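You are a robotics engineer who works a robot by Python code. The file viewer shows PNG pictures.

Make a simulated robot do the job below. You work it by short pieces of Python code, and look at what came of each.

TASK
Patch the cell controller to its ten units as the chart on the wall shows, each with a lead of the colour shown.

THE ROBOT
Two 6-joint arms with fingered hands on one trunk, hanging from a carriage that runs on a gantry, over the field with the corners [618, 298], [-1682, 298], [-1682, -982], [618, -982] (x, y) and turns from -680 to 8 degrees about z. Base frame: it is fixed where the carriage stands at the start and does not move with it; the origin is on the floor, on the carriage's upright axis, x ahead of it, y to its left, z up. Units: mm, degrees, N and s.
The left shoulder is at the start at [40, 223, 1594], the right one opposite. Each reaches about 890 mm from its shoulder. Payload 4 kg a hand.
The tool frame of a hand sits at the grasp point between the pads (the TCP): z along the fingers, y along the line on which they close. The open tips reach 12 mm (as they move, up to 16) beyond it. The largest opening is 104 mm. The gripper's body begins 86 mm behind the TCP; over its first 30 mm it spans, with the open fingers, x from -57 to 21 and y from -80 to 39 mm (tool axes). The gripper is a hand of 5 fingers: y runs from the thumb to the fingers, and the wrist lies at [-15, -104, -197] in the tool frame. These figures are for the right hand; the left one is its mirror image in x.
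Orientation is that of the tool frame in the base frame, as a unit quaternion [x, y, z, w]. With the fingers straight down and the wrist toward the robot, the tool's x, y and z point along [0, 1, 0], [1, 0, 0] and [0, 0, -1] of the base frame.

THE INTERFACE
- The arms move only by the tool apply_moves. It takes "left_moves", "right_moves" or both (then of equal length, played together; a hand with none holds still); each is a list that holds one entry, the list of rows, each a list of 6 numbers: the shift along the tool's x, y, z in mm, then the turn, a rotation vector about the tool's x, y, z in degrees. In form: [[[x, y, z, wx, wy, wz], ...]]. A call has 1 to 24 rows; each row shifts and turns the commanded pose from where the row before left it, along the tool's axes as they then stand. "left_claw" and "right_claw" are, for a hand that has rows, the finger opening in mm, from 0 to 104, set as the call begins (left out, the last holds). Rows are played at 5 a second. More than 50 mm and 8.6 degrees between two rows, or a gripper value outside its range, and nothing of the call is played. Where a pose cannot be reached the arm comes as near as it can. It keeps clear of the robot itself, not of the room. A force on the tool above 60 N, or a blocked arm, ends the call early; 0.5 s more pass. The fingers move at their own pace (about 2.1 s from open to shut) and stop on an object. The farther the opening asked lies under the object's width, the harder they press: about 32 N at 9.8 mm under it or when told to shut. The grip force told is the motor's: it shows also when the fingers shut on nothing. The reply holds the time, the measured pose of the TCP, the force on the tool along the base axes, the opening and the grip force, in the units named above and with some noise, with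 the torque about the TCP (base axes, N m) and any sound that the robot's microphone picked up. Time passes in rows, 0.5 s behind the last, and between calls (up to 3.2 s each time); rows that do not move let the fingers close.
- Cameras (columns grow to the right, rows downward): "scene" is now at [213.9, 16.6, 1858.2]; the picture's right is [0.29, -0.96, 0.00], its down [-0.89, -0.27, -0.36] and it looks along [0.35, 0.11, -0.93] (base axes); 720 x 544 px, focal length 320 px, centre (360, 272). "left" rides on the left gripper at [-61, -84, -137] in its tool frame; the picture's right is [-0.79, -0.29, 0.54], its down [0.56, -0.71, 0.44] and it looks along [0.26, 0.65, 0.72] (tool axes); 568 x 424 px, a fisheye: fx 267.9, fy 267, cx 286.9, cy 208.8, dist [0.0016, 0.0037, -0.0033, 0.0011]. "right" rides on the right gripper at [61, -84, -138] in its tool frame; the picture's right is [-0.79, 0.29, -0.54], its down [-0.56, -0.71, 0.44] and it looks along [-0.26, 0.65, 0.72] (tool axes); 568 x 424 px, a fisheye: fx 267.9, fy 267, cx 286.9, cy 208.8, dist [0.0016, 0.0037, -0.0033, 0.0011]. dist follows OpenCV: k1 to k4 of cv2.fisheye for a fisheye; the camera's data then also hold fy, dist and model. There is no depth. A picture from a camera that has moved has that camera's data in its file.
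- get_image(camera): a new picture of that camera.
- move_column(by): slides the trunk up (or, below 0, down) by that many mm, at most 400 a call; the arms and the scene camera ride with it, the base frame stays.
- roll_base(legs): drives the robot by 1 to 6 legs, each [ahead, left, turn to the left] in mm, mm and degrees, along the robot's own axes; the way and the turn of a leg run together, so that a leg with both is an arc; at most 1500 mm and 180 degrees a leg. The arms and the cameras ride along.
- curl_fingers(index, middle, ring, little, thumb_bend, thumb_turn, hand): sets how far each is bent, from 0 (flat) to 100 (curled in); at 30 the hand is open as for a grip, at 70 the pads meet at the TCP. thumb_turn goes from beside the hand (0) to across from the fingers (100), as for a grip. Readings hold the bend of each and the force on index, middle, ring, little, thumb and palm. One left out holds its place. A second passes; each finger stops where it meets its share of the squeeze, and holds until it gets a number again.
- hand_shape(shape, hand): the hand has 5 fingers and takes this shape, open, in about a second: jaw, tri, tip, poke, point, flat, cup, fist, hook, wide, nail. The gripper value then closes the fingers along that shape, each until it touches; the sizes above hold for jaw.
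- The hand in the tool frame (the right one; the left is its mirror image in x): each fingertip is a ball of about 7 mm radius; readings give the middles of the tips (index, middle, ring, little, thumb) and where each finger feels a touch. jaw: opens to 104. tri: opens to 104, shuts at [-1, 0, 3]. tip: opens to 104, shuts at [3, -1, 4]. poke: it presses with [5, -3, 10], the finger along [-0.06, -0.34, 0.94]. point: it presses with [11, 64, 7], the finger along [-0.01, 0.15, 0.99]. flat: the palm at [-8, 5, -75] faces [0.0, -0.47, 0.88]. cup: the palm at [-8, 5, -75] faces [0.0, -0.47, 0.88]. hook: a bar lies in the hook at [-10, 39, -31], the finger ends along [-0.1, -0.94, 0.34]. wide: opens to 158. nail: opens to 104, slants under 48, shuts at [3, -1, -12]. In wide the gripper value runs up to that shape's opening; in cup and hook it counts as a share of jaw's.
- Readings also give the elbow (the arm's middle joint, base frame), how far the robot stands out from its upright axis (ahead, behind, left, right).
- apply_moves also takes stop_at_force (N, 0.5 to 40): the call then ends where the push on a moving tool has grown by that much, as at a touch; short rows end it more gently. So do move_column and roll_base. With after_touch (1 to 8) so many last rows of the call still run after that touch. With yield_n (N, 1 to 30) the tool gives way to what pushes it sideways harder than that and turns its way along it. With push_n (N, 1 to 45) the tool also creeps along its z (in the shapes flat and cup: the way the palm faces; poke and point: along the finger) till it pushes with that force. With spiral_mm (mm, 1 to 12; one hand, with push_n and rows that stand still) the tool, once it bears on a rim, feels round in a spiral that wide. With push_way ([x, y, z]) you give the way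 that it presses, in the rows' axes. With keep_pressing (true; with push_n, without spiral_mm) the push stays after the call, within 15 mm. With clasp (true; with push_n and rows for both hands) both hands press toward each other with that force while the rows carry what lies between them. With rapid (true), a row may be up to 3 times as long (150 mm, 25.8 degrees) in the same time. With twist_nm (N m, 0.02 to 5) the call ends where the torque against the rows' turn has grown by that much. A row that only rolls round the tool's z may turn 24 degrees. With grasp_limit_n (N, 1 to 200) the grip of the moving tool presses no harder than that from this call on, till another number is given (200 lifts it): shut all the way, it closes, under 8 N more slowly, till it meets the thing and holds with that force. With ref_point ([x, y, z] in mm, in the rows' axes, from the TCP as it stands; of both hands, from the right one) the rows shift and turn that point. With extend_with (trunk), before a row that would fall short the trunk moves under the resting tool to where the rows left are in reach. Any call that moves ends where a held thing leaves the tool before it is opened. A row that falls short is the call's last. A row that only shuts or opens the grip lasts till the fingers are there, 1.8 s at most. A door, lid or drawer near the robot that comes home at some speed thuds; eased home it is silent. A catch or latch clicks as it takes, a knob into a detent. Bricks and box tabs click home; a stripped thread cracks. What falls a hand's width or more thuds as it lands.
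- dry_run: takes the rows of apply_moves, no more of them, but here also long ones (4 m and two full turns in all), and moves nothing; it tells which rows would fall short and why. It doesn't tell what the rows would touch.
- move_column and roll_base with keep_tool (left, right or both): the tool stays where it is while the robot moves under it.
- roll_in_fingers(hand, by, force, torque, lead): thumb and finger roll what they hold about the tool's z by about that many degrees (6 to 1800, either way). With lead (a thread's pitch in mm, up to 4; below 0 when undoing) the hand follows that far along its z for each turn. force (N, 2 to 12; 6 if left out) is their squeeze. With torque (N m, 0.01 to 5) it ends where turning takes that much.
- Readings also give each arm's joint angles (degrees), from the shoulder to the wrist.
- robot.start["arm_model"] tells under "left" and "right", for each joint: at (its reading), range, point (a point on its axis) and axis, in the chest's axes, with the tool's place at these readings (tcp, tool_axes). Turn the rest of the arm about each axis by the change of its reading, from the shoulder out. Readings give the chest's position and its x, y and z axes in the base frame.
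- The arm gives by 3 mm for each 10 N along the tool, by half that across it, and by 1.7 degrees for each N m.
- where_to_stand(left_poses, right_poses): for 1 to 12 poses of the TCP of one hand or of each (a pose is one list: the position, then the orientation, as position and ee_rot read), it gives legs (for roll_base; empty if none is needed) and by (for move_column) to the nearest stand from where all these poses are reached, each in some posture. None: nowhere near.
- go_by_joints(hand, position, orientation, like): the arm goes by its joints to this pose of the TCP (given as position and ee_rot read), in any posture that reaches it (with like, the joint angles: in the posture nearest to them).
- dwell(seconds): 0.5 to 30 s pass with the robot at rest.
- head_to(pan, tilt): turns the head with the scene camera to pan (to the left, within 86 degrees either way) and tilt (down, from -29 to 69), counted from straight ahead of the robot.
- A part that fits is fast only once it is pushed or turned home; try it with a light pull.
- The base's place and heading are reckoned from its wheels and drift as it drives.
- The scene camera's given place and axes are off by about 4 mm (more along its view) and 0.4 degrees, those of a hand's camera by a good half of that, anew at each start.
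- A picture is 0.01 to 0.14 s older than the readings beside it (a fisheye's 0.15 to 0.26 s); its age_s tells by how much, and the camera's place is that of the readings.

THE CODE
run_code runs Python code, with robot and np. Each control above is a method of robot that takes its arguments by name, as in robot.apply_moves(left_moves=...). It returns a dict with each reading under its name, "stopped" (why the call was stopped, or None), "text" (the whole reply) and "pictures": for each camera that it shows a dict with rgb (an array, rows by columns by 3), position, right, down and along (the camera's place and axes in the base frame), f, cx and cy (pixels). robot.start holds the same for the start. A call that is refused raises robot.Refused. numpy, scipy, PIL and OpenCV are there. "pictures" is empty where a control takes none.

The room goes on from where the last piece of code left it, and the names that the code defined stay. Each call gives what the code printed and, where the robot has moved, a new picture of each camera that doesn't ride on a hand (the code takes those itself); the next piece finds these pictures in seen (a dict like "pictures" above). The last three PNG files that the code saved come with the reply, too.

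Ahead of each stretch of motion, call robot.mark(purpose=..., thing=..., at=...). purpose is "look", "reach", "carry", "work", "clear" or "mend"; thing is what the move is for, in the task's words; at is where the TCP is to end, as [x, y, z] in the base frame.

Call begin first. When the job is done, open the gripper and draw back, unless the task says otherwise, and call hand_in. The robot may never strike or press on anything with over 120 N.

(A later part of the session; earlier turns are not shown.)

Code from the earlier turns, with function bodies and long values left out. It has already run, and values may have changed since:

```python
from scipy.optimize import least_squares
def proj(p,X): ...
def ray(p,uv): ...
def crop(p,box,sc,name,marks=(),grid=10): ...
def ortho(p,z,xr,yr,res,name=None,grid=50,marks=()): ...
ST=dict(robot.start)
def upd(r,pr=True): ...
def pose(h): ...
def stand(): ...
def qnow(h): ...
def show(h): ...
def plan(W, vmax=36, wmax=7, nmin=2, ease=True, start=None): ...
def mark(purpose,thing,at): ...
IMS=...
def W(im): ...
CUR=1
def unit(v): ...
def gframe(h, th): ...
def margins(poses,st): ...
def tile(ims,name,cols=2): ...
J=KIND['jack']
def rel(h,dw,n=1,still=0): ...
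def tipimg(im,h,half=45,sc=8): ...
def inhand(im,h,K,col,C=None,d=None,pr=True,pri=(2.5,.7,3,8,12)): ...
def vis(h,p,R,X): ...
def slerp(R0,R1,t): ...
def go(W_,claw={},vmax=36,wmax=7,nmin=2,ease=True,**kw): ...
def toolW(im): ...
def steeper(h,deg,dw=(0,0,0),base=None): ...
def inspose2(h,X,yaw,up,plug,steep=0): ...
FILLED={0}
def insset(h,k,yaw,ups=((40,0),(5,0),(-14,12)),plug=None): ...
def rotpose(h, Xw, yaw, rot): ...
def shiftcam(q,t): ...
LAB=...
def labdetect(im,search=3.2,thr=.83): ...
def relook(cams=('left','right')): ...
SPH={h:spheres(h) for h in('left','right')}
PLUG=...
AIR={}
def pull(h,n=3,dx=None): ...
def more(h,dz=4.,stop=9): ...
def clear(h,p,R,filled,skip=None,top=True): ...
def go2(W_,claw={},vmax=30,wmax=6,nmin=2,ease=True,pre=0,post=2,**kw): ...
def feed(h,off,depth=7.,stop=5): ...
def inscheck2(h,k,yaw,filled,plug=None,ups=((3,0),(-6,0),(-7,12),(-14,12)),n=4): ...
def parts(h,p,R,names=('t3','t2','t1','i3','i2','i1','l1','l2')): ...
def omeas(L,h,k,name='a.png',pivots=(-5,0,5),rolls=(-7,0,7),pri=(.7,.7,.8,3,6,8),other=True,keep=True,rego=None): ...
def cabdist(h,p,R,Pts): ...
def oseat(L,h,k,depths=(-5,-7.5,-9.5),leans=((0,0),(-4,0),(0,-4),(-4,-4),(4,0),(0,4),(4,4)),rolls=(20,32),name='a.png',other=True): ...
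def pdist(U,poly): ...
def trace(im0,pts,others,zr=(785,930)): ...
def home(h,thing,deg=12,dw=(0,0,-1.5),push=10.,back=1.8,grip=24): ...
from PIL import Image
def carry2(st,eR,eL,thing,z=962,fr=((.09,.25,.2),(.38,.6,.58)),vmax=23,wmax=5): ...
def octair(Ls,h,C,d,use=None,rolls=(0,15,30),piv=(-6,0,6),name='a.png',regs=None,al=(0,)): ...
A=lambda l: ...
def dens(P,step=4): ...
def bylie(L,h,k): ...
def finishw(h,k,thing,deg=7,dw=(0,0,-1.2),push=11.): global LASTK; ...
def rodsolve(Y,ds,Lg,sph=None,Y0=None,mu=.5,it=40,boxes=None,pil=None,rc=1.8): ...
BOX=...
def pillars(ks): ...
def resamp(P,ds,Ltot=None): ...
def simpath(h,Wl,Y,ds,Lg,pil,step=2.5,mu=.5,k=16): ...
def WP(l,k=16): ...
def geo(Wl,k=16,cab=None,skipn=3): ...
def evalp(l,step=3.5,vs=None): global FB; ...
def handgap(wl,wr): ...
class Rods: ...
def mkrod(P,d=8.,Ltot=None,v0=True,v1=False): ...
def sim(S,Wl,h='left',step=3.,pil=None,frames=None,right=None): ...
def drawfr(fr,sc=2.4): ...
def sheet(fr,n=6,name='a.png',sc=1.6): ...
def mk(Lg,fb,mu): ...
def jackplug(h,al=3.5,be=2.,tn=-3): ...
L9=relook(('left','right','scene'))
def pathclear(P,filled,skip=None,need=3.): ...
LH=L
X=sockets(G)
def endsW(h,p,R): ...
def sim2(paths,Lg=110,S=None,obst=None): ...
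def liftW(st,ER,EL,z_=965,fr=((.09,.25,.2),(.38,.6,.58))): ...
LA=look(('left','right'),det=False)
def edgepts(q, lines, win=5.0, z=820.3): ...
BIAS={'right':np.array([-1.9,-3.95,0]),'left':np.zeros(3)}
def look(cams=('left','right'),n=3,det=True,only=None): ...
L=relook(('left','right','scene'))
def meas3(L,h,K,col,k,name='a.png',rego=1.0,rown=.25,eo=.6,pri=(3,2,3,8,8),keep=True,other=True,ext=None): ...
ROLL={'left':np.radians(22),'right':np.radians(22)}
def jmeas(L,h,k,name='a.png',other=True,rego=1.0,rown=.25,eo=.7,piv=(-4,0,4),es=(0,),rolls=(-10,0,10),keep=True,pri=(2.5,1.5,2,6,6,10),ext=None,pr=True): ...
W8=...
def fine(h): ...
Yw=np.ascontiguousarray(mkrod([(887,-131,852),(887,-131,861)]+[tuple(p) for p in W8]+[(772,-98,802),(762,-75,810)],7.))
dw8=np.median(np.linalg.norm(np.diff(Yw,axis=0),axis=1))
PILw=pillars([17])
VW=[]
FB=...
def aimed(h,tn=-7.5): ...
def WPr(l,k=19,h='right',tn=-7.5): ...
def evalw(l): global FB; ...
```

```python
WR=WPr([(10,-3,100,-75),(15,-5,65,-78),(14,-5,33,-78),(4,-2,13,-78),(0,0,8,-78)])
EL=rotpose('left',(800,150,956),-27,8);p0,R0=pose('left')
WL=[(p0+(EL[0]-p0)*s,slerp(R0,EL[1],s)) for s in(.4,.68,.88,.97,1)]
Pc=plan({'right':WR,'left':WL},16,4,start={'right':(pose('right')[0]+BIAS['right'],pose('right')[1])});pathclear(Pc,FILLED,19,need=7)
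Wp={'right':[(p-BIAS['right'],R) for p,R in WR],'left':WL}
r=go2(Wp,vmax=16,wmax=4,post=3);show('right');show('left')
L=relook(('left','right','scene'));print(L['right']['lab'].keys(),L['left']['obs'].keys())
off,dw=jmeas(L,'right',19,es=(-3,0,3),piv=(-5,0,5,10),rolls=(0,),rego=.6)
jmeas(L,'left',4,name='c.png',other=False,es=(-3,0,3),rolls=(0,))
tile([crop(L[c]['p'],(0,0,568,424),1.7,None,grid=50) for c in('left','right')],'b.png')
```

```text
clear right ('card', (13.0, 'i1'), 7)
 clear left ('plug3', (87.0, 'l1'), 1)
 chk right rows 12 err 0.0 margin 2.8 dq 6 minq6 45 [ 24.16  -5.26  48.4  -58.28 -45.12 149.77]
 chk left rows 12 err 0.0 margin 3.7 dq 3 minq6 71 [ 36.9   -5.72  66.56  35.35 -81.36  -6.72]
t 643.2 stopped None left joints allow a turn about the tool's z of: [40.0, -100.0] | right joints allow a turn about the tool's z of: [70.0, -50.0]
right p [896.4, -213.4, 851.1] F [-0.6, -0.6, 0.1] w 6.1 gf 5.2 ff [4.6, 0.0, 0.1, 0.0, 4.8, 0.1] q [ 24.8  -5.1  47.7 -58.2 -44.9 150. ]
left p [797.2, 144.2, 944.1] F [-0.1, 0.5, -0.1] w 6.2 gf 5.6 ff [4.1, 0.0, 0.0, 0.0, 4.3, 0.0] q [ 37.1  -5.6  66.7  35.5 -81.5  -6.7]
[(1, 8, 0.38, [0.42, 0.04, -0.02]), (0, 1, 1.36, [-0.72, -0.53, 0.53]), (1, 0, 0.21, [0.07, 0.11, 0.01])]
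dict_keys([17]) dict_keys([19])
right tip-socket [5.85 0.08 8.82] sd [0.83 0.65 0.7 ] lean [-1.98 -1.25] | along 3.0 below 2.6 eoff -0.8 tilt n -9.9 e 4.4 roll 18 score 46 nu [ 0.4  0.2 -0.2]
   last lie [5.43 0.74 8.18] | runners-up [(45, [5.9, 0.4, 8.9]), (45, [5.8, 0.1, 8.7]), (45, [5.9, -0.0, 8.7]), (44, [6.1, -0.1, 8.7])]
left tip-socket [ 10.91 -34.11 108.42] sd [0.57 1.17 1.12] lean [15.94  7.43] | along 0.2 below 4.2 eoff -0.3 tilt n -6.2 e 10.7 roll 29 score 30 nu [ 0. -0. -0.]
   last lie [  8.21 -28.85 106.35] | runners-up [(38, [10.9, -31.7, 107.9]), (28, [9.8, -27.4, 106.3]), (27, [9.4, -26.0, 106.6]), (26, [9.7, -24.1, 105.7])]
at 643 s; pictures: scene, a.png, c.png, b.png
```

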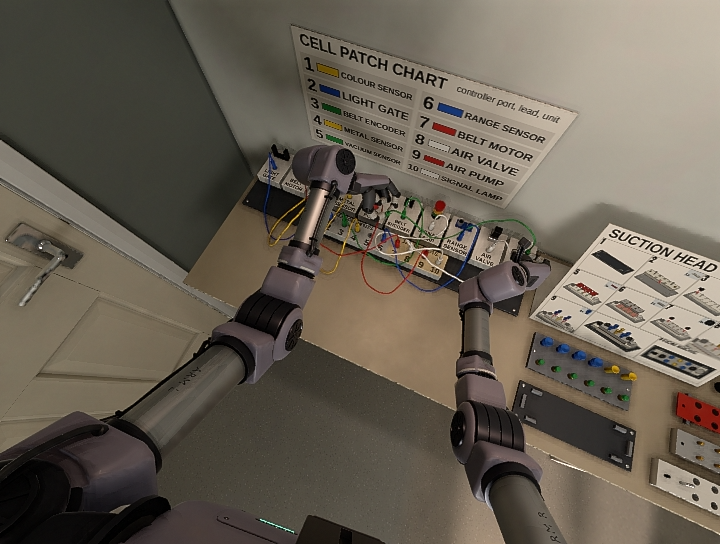

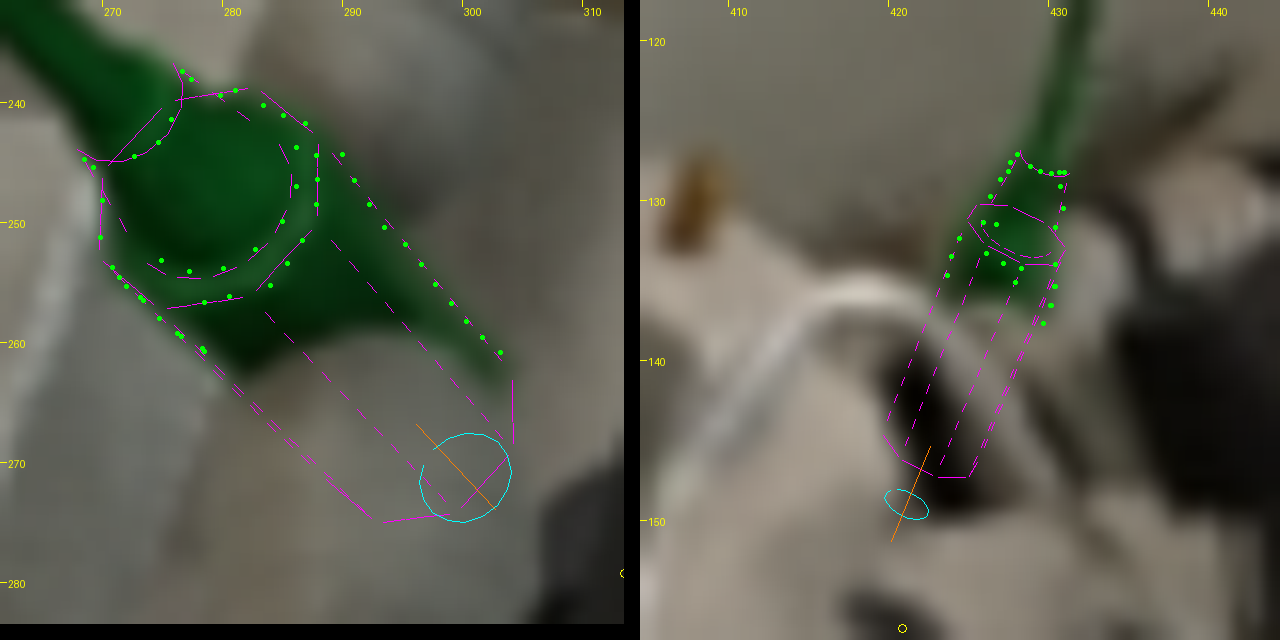

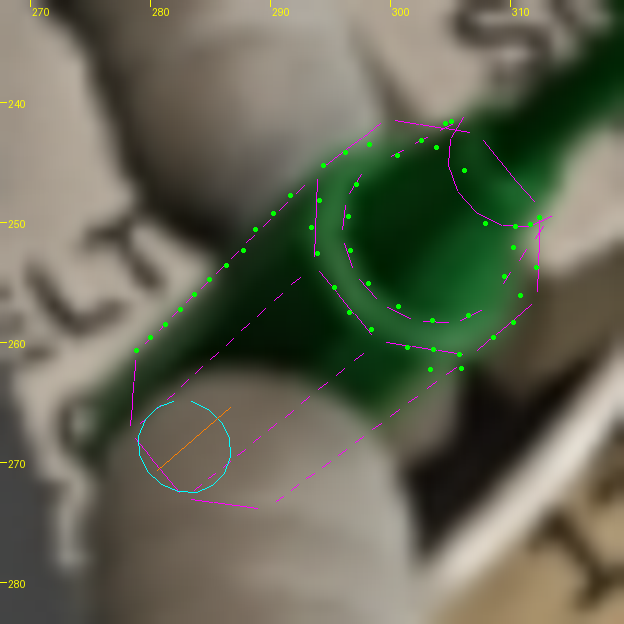

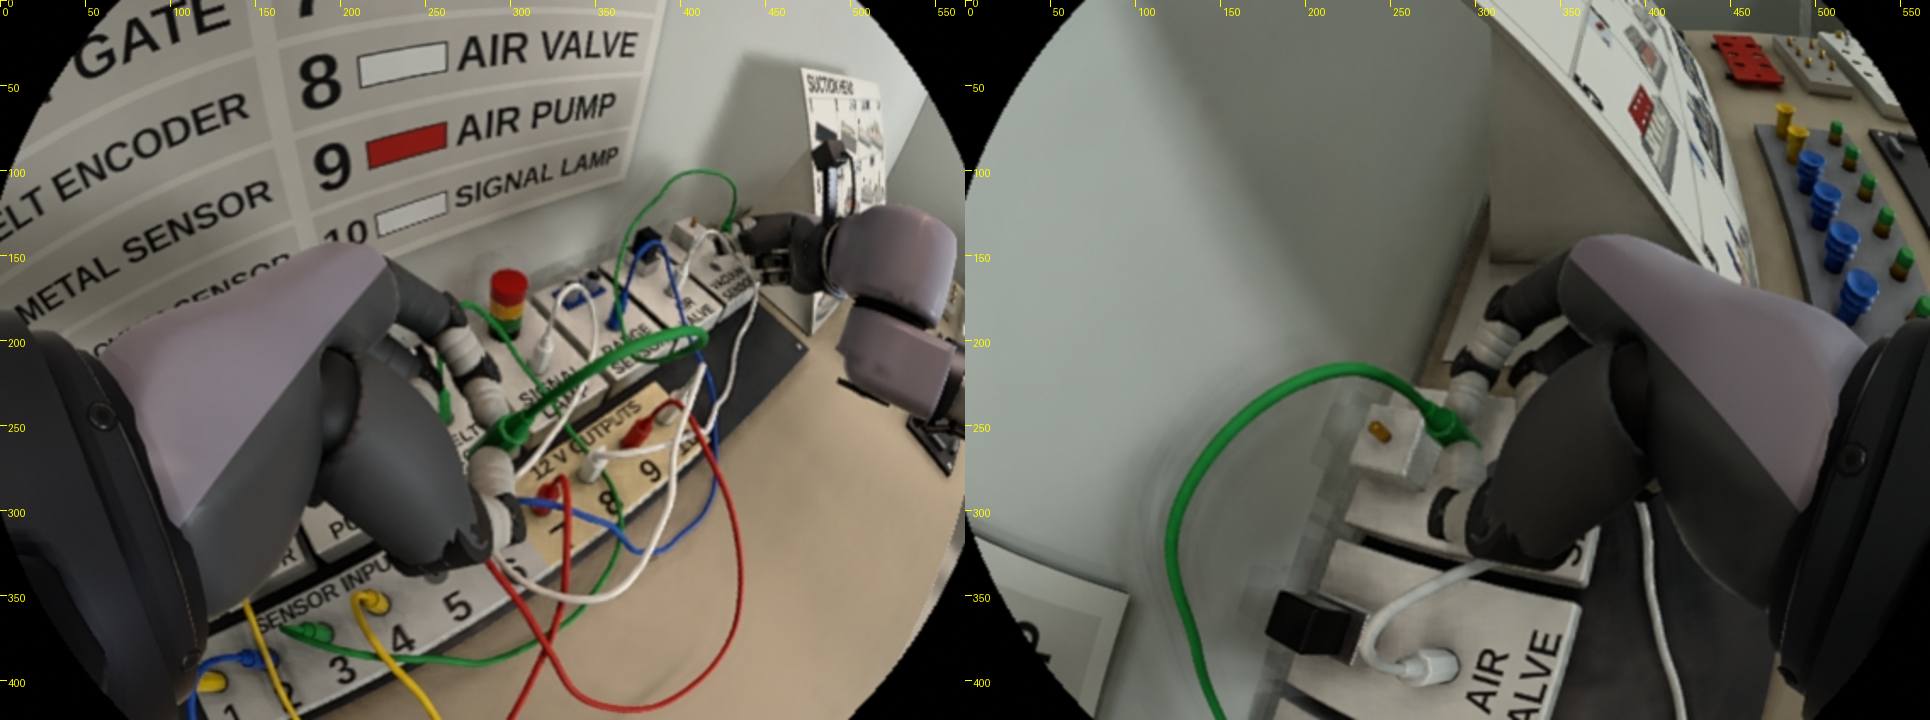

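```python
EL_=[(0,953.8,-165,-150,-1),(0,953.8,-112,-96,-1),(0,953.8,-198,-182,-1),(0,953.8,-248,-238,-1),(1,-93.4,850,945,-1),(1,-169.0,850,945,1),(1,-177.3,850,945,-1),(1,-252.3,850,945,1)]
def regright(im,pr=True):
    p0=dict(im['p']);im['e']=np.zeros(6);t=np.zeros(3)
    for it in range(3):
        im['p']=dict(p0);im['p']['position']=p0['position']+t;q=W(im);labdetect(im,6.);E=edgepts(q,EL_,5 if it==0 else 2.5);q0=shiftcam(q,-t)
        def hit(qq,uv): r=ray(qq,A(uv));return qq['position']+r*(820.3-qq['position'][2])/r[2]
        def f(x):
            qq=shiftcam(q0,x);r=[x/A([4,4,1.2])]+[(hit(qq,uv)[:2]-LAB[l])/.25 for l,uv in im['lab'].items()]
            r.append(A([(hit(qq,uv)[EL_[l][0]]-EL_[l][1])/1.0 for l,_,uv in E]));return np.concatenate(r)
        t=least_squares(f,t,loss='soft_l1').x
    im['p']=dict(p0);im['p']['position']=p0['position']+t;q=W(im);labdetect(im,3.2)
    if pr: print('shift',t,'labels',{l:np.round(hit(q,uv)[:2]-LAB[l],1).tolist() for l,uv in im['lab'].items()},'edges',[(round(float(np.median([hit(q,uv)[EL_[i][0]]-EL_[i][1] for l,_,uv in E if l==i])),1) if sum(l==i for l,_,_ in E)>1 else None) for i in range(len(EL_))])
    return t
def relook19():
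    IMS[:]=[im for im in IMS if not(im['st']==CUR and im['cam']=='right')]
    L=relook(('left',));L.update(look(('right',),det=False));IMS.pop();t=regright(L['right']);BIAS['right']=BIAS['right']+t;return L
L=relook19();L=relook19();print(BIAS)
off,dw=jmeas(L,'right',19,es=(-3,0,3),piv=(-4,0,4),rolls=(0,),rego=.6)
PLUG['left']=jackplug('left',3.2,3.4,-14);ROLL['left']=np.radians(20);jmeas(L,'left',4,name='c.png',other=False,es=(-3,0,3),piv=(-8,-4,0,4),rolls=(-8,8),pri=(1.,1.5,2,6,6,10))
ortho(W(L['right']),820.3,(820,980),(-280,-100),.2,'b.png',marks=[X[k][:2] for k in(18,19)]+[LAB[k] for k in(16,17)])
```

```text
[(1, 8, 0.33, [0.31, -0.06, 0.09])]
shift [ 2.64 -0.84  0.37] labels {17: [0.0, 0.0]} edges [0.0, -0.1, -0.2, None, 0.0, 0.1, -0.1, -0.0]
[(1, 8, 0.36, [0.25, -0.05, 0.05])]
shift [0.14 0.13 0.05] labels {17: [0.0, 0.0]} edges [0.0, None, -0.1, None, 0.0, 0.1, -0.2, -0.0]
{'right': array([ 0.88, -4.66,  0.43]), 'left': array([0., 0., 0.])}
right tip-socket [ 6.26 -0.22  8.87] sd [0.89 0.7  0.7 ] lean [-2.07 -1.13] | along 3.1 below 2.6 eoff -0.9 tilt n -9.9 e 4.3 roll 16 score 43 nu [ 0.7  0.3 -0.1]
   last lie [ 6.37 -0.15  8.9 ] | runners-up [(45, [6.0, -0.1, 8.8]), (45, [6.3, -0.2, 9.0]), (45, [6.1, -0.0, 8.6]), (44, [6.4, -0.2, 8.9])]
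left tip-socket [ 11.34 -27.18 108.35] sd [0.44 0.52 0.82] lean [14.32 17.95] | along 1.4 below 2.6 eoff 0.1 tilt n -15.1 e 4.4 roll 3 score 30 nu [-0.  0. -0.]
   last lie [  9.06 -27.06 107.48] | runners-up [(30, [11.2, -27.0, 108.3]), (29, [10.0, -28.7, 106.8]), (28, [10.0, -29.1, 106.9]), (27, [10.4, -24.2, 108.5])]
at 643 s; pictures: a.png, c.png, b.png
```

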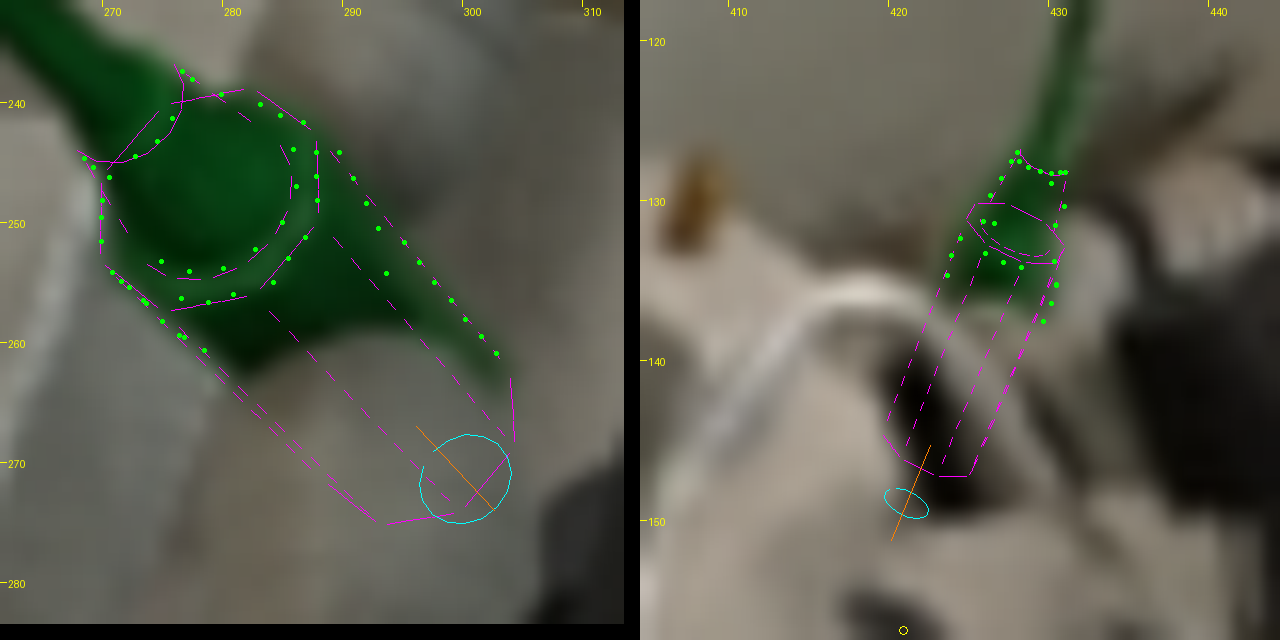

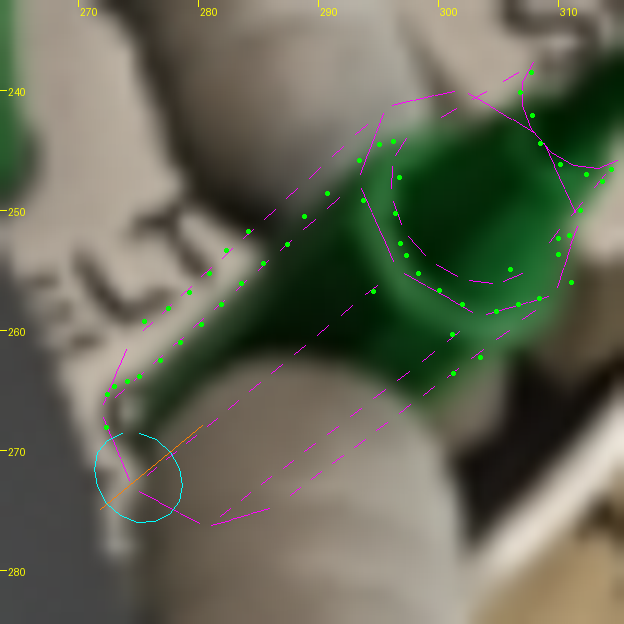

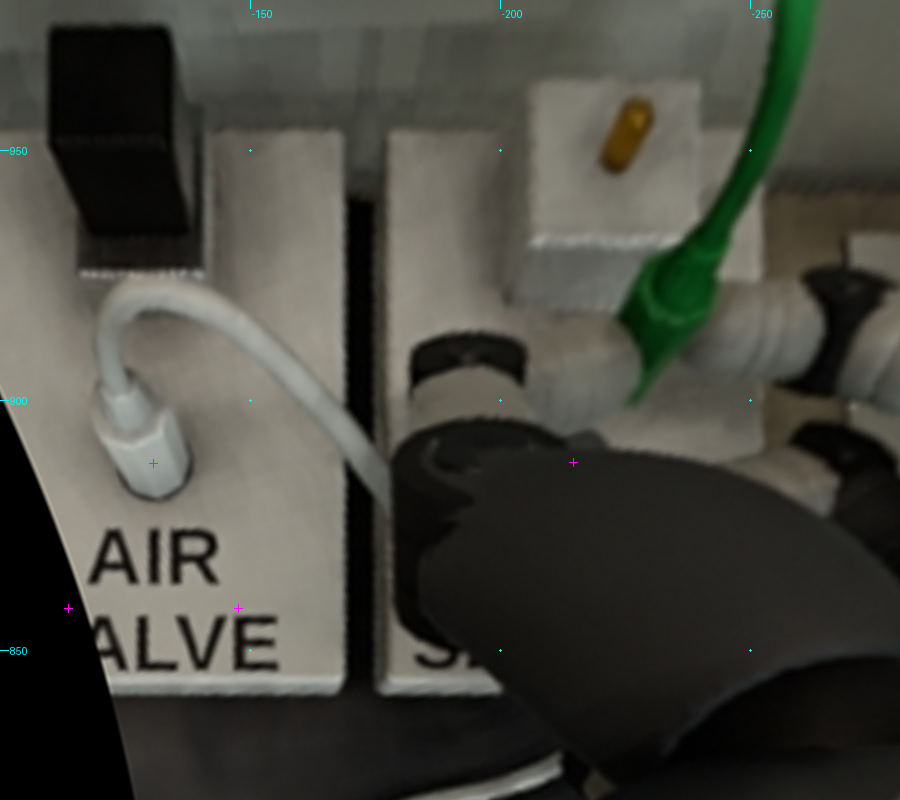

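```python
mark('work','green plug into the vacuum sensor',pose('right')[0]+[-6,0,-23])
r=upd(robot.apply_moves(right_moves=[rel('right',(-6.3,.2,-5.2),3,3)]));show('right')
L=relook19();off,dw=jmeas(L,'right',19,es=(-3,0,3),piv=(-3,0,3),rolls=(0,),rego=.6)
inhand(L['left'],'left',J,'g');tipimg(L['left'],'left',40,8).save('c.png')
q=L['left']['p'];a=q['rgb'][120:170,400:445].astype(float);Image.fromarray(np.clip((a-40)*1.9,0,255).astype(np.uint8)).resize((900,1000),Image.BICUBIC).save('b.png')
```

```text
t 644.5 stopped None right joints allow a turn about the tool's z of: [70.0, -50.0]
right p [888.3, -212.6, 846.0] F [-0.1, 0.7, -1.1] w 6.1 gf 5.6 ff [4.7, 0.0, 0.1, 0.0, 4.7, 0.0] q [ 23.3  -5.3  48.9 -58.6 -44.9 150.2]
[(1, 8, 0.34, [0.21, -0.08, 0.07])]
shift [-0.21  1.81 -0.18] labels {17: [0.0, 0.0]} edges [-0.1, -0.3, None, 0.4, -0.1, 0.1, -0.1, 0.1]
right tip-socket [-2.24  1.42  2.04] sd [0.81 0.7  0.71] lean [-4.62  1.14] | along 5.5 below 2.9 eoff -0.3 tilt n -11.9 e 1.6 roll 5 score 40 nu [ 0.4  0.3 -0.2]
   last lie [-1.05  0.42  4.  ] | runners-up [(41, [-2.4, 1.9, 2.2]), (41, [-2.1, 1.5, 2.2]), (39, [-2.2, 1.3, 2.7]), (39, [-1.3, 0.9, 3.0])]
 inhand C [-3.29 -1.99 -7.23] d [0.74 0.26 0.62] along 3.1 below tips 4.3 e off -0.7 tilt n -7.4 e 7.4
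at 645 s; pictures: scene, a.png, c.png, b.png
```

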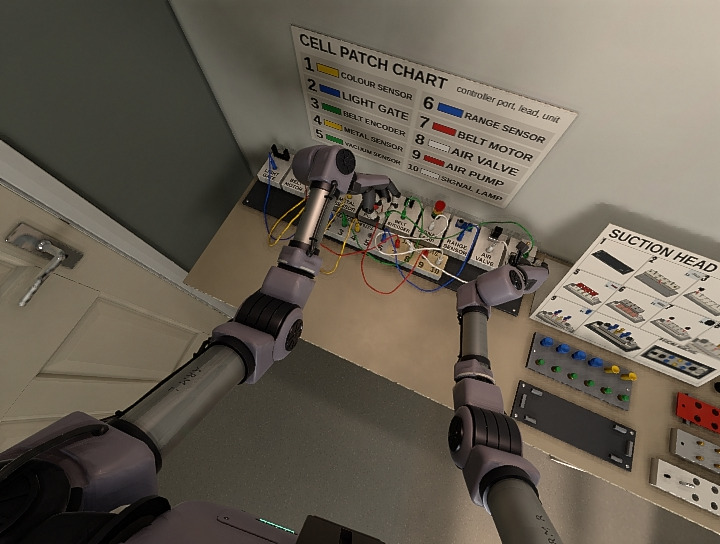

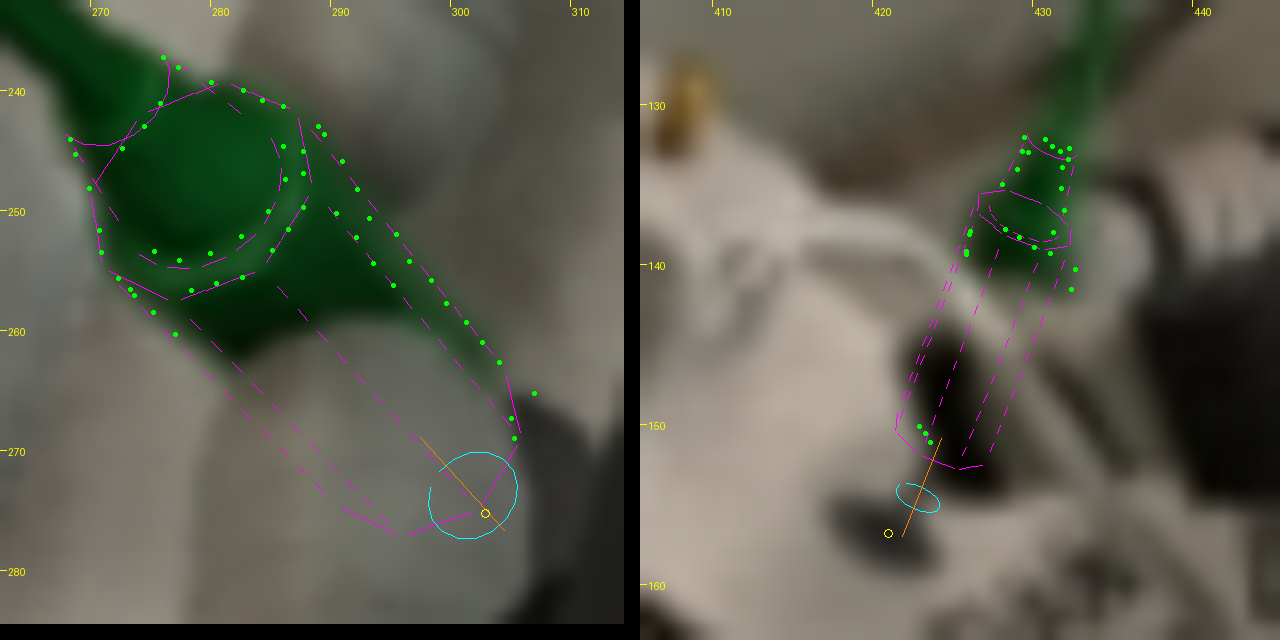

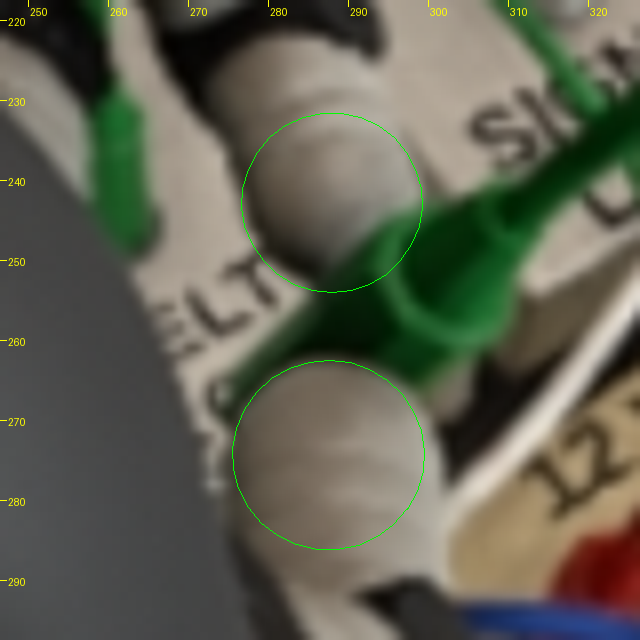

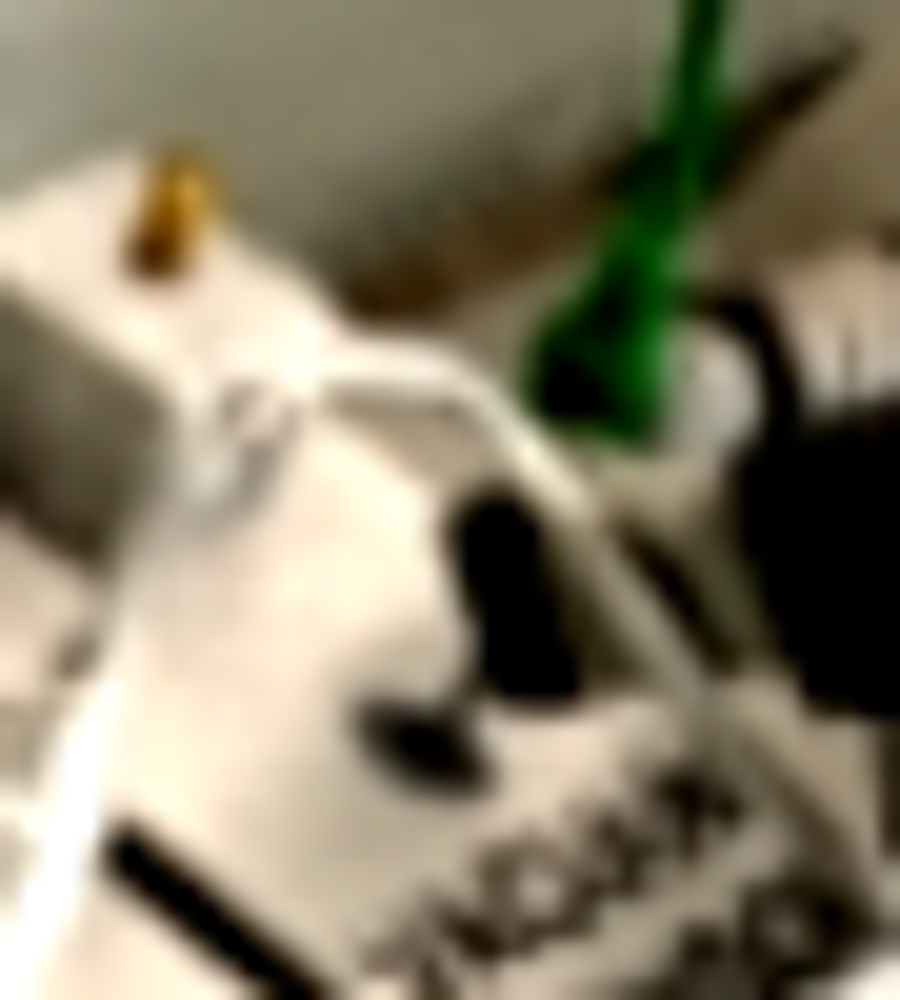

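```python
c_,a_,e_=gframe('right',46);n_=np.cross(a_,e_);n_=n_ if n_[2]>0 else -n_
T=L['right']['tips']['right'][[0,4]].mean(0);d_=unit(a_+n_*np.radians(-10.7)+e_*np.radians(3));PLUG['right']=(T+4.2*d_+2.6*n_-.5*e_+29*d_,d_);ROLL['right']=np.radians(18)
p,R=toolW(L['right']);print(p+R@PLUG['right'][0]-X[19]);AIR['rightim']=L['right']
feed('right',np.array([-1.6,.8,3.]),6.5,stop=4)
print(ST['right_ft_torque'])
L=relook19();off,dw=jmeas(L,'right',19,es=(-3,0,3),piv=(-6,-3,0,3),rolls=(0,),rego=.6,keep=False)
q=L['left']['p'];a=q['rgb'][120:170,400:445].astype(float);Image.fromarray(np.clip((a-30)*1.6,0,255).astype(np.uint8)).resize((900,1000),Image.BICUBIC).save('b.png')
```

```text
[-1.58  0.9   3.86]
t 646.4 stopped None right joints allow a turn about the tool's z of: [70.0, -40.0]
right p [891.1, -214.3, 836.9] F [-0.2, -0.6, 2.2] w 6.2 gf 7.2 ff [5.1, 0.1, 0.0, 0.0, 5.5, 0.0] q [ 24.3  -4.9  45.3 -60.5 -43.3 153.3]
went 9.1 of 9.5
[0.0, 0.01, 0.0]
[(0, 8, 0.3, [0.34, -0.01, 0.15])]
shift [-1.78  0.13  0.16] labels {17: [0.0, 0.0]} edges [-0.1, None, 0.1, None, -0.1, 0.1, -0.2, 0.0]
right tip-socket [-2.27  0.14 -5.73] sd [0.83 0.66 0.81] lean [-6.27 -0.1 ] | along 4.1 below 2.3 eoff -0.6 tilt n -13.9 e 2.5 roll 9 score 36 nu [ 0.3  0.1 -0. ]
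   last lie [-0.03  0.22 -5.34] | runners-up [(36, [-2.0, 0.1, -5.4]), (36, [-2.1, 0.2, -5.4]), (36, [-1.6, 0.0, -5.6]), (36, [-2.2, 0.0, -5.6])]
at 647 s; pictures: scene, a.png, b.png
```

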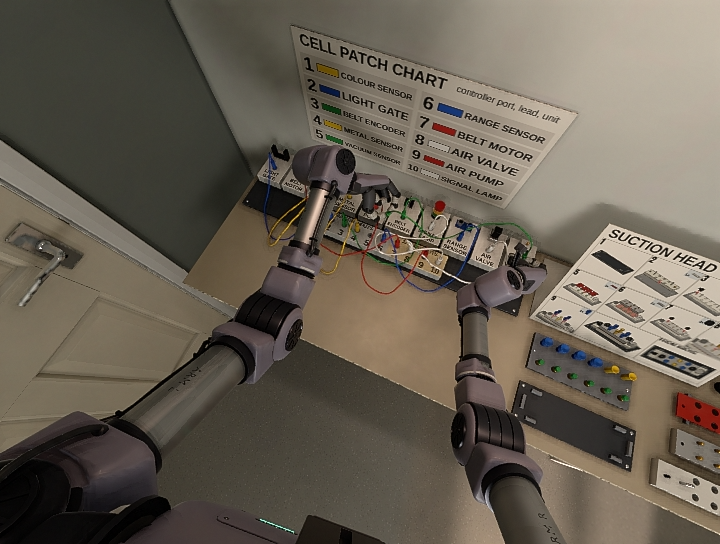

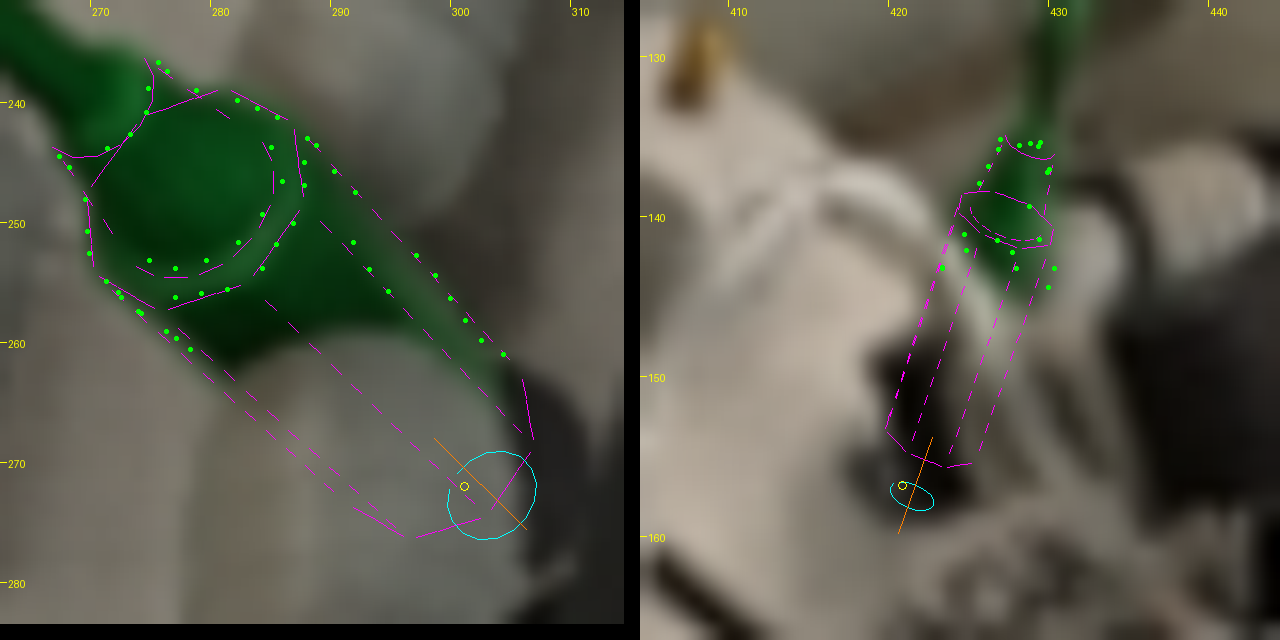

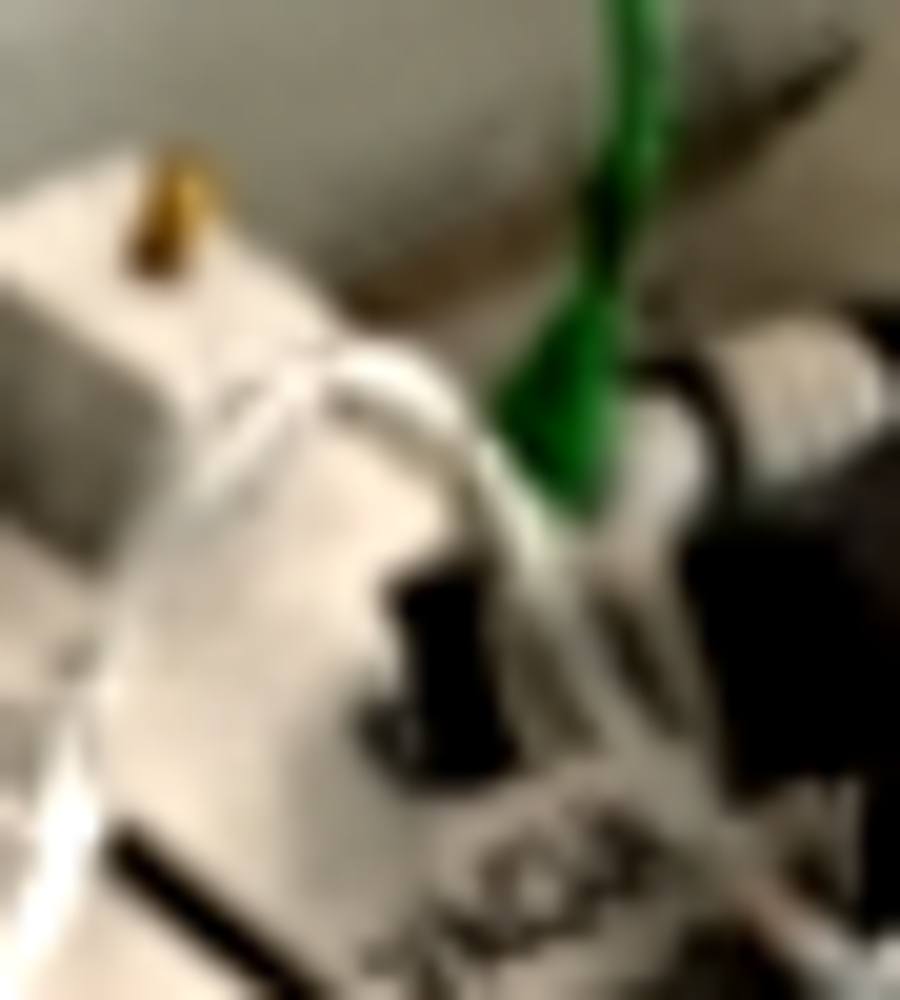

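```python
w=steeper('right',8,(-2.2,0,-1.8));w2=steeper('right',6,(0,0,-10.5),base=w)
for x in(w,w2): print(clear('right',x[0]+BIAS['right'],x[1],FILLED)[:3],margins([('right',*x)],stand()))
r=go({'right':[w]},wmax=3,ease=False);show('right');print(ST['right_ft_torque'])
L=relook19()
ext=lambda C,d:(C+(29+(X[19][2]-2-(C+29*d)[2])/d[2])*d-X[19])[:2]/.5
off,dw=jmeas(L,'right',19,es=(0,),piv=(-12,-8,-4,0,4,8,12),rolls=(0,),rego=.6,ext=ext)
```

```text
[('units', (12.3, 'r1')), ('card', (17.2, 'i1')), ('orn19', (25.3, 'i3'))] [7.8]
[('units', (6.5, 'r1')), ('card', (17.5, 'i1')), ('orn19', (25.3, 'i3'))] [6.05]
 chk right rows 3 err 0.0 margin 7.8 dq 4 minq6 46 [ 26.94  -5.61  45.4  -53.15 -50.34 142.1 ]
t 647.5 stopped None right joints allow a turn about the tool's z of: [70.0, -70.0]
right p [888.8, -215.2, 834.9] F [2.1, -1.6, 2.2] w 5.1 gf 12.0 ff [12.3, 0.0, 0.0, 0.0, 11.4, 0.0] q [ 26.9  -5.6  45.5 -53.2 -50.1 142.2]
[-0.01, 0.01, -0.03]
[(0, 9, 0.29, [-0.0, 0.19, 0.27])]
shift [ 1.97 -1.27  1.07] labels {17: [0.2, 0.3]} edges [-0.3, -0.2, -0.5, None, 0.1, 0.1, -0.2, -0.3]
right tip-socket [-0.1   0.5  -7.65] sd [0.36 0.4  0.79] lean [-2.44  2.27] | along 6.4 below 2.7 eoff 0.0 tilt n -2.0 e 1.1 roll -2 score 35 nu [ 0.6  0.3 -0.2]
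   last lie [-4.63 -1.03 -4.91] | runners-up [(36, [-0.1, 0.3, -7.0]), (36, [0.1, 0.5, -6.8]), (28, [-0.1, 0.2, -4.8]), (26, [-0.2, 0.2, -5.4])]
at 647 s; pictures: scene, a.png
```

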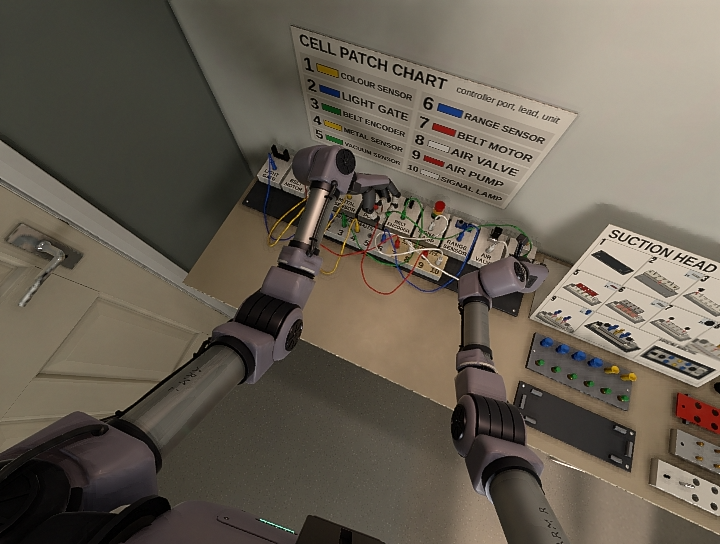

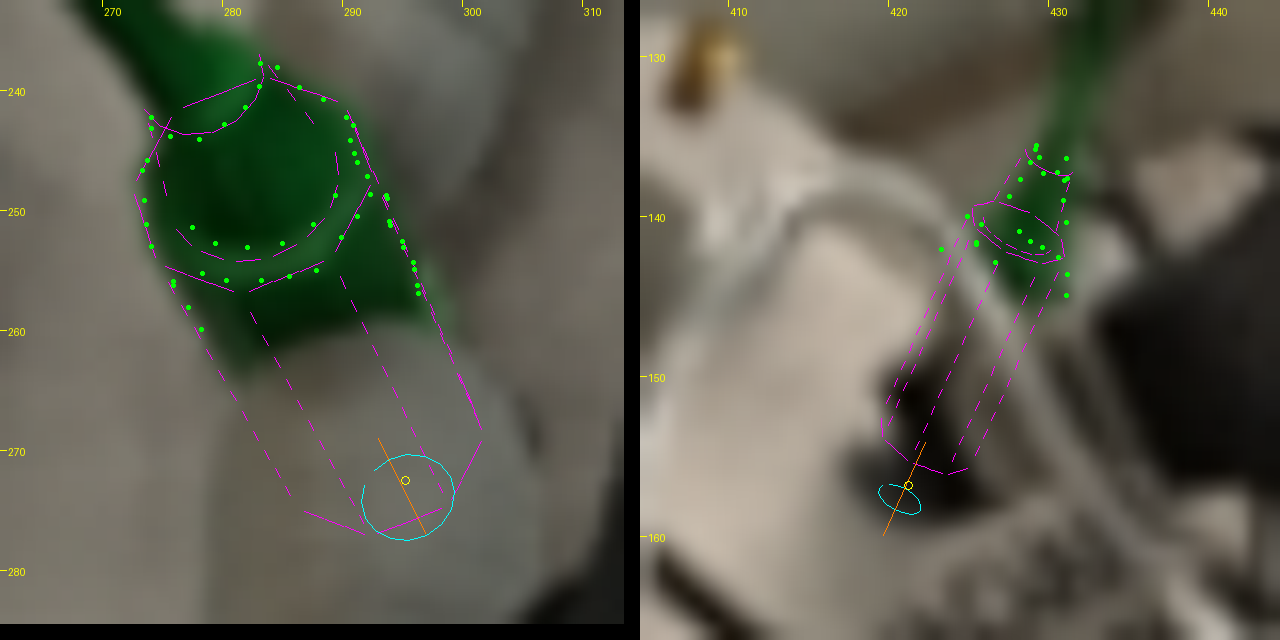

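```python
thing='green plug into the vacuum sensor'
sn=home('right',thing,5,(.2,0,-1.),11.)
if not sn and ST['right_force'][2]<15: sn=more('right',3.5)
print(ST['right_ft_torque'])
if sn:
    mark('work','light pull on the green plug in the vacuum sensor',pose('right')[0]+[0,0,2]);pull('right');FILLED.add(19);LASTK=19
L=relook19()
off,dw=jmeas(L,'right',19,es=(-3,3),piv=(-8,-4,0,4,8),rolls=(0,15),rego=.6,ext=ext,keep=False)
inhand(L['left'],'left',J,'g');tipimg(L['left'],'left',40,8).save('c.png')
tile([crop(L[c]['p'],(0,0,568,424),1.7,None,grid=50) for c in('left','right')],'b.png')
```

```text
chk right rows 2 err 0.0 margin 7.3 dq 3 minq6 52 [ 29.19  -5.83  44.01 -49.97 -54.19 137.08]
t 648.3 stopped None right joints allow a turn about the tool's z of: [70.0, -70.0]
right p [886.6, -211.6, 834.7] F [2.5, 0.5, 2.5] w 4.5 gf 23.8 ff [22.1, 0.1, 0.0, 0.1, 22.3, 0.0] q [ 29.2  -6.1  44.  -50.3 -54.5 137.1]
t 650.1 stopped None right joints allow a turn about the tool's z of: [70.0, -70.0] | heard: snap
right p [888.9, -211.9, 825.2] F [2.8, -2.3, 9.6] w 5.0 gf 24.4 ff [25.2, 0.1, 0.0, 0.1, 21.9, 0.1] q [ 29.9  -5.9  40.9 -51.7 -53.  139.4]
went 9.5 SNAP
[-0.01, 0.07, 0.0]
t 651.5 stopped None right joints allow a turn about the tool's z of: [70.0, -70.0]
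right p [884.3, -213.6, 828.3] F [3.4, -0.8, -2.4] w 1.0 gf 13.9 ff [12.5, 0.1, 0.1, 0.0, 12.0, 0.0] q [ 29.4  -5.9  42.7 -50.6 -54.  137.8]
pull: rose 3.1 mean [3.3, -0.75, -3.5]
[(0, 8, 0.3, [-0.07, -0.06, 0.25])]
shift [-0.66  0.48 -1.46] labels {17: [-0.0, 0.0]} edges [0.1, -0.2, 0.1, 0.0, 0.1, 0.2, -0.2, 0.0]
right tip-socket [  0.18  -0.56 -13.09] sd [0.35 0.44 0.9 ] lean [ 2.47 -1.02] | along 3.4 below 2.9 eoff -0.5 tilt n 7.7 e 5.1 roll 1 score 47 nu [ 0.2  0.2 -0.3]
   last lie [ -6.04   0.26 -14.72] | runners-up [(45, [0.2, -0.5, -13.6]), (41, [-0.2, -0.7, -13.6]), (40, [0.3, 0.3, -13.3]), (38, [0.1, -0.4, -13.9])]
 inhand C [-3.26 -2.67 -7.74] d [0.8  0.23 0.56] along 2.6 below tips 3.8 e off -0.4 tilt n -11.8 e 5.1
at 652 s; pictures: scene, a.png, c.png, b.png
```

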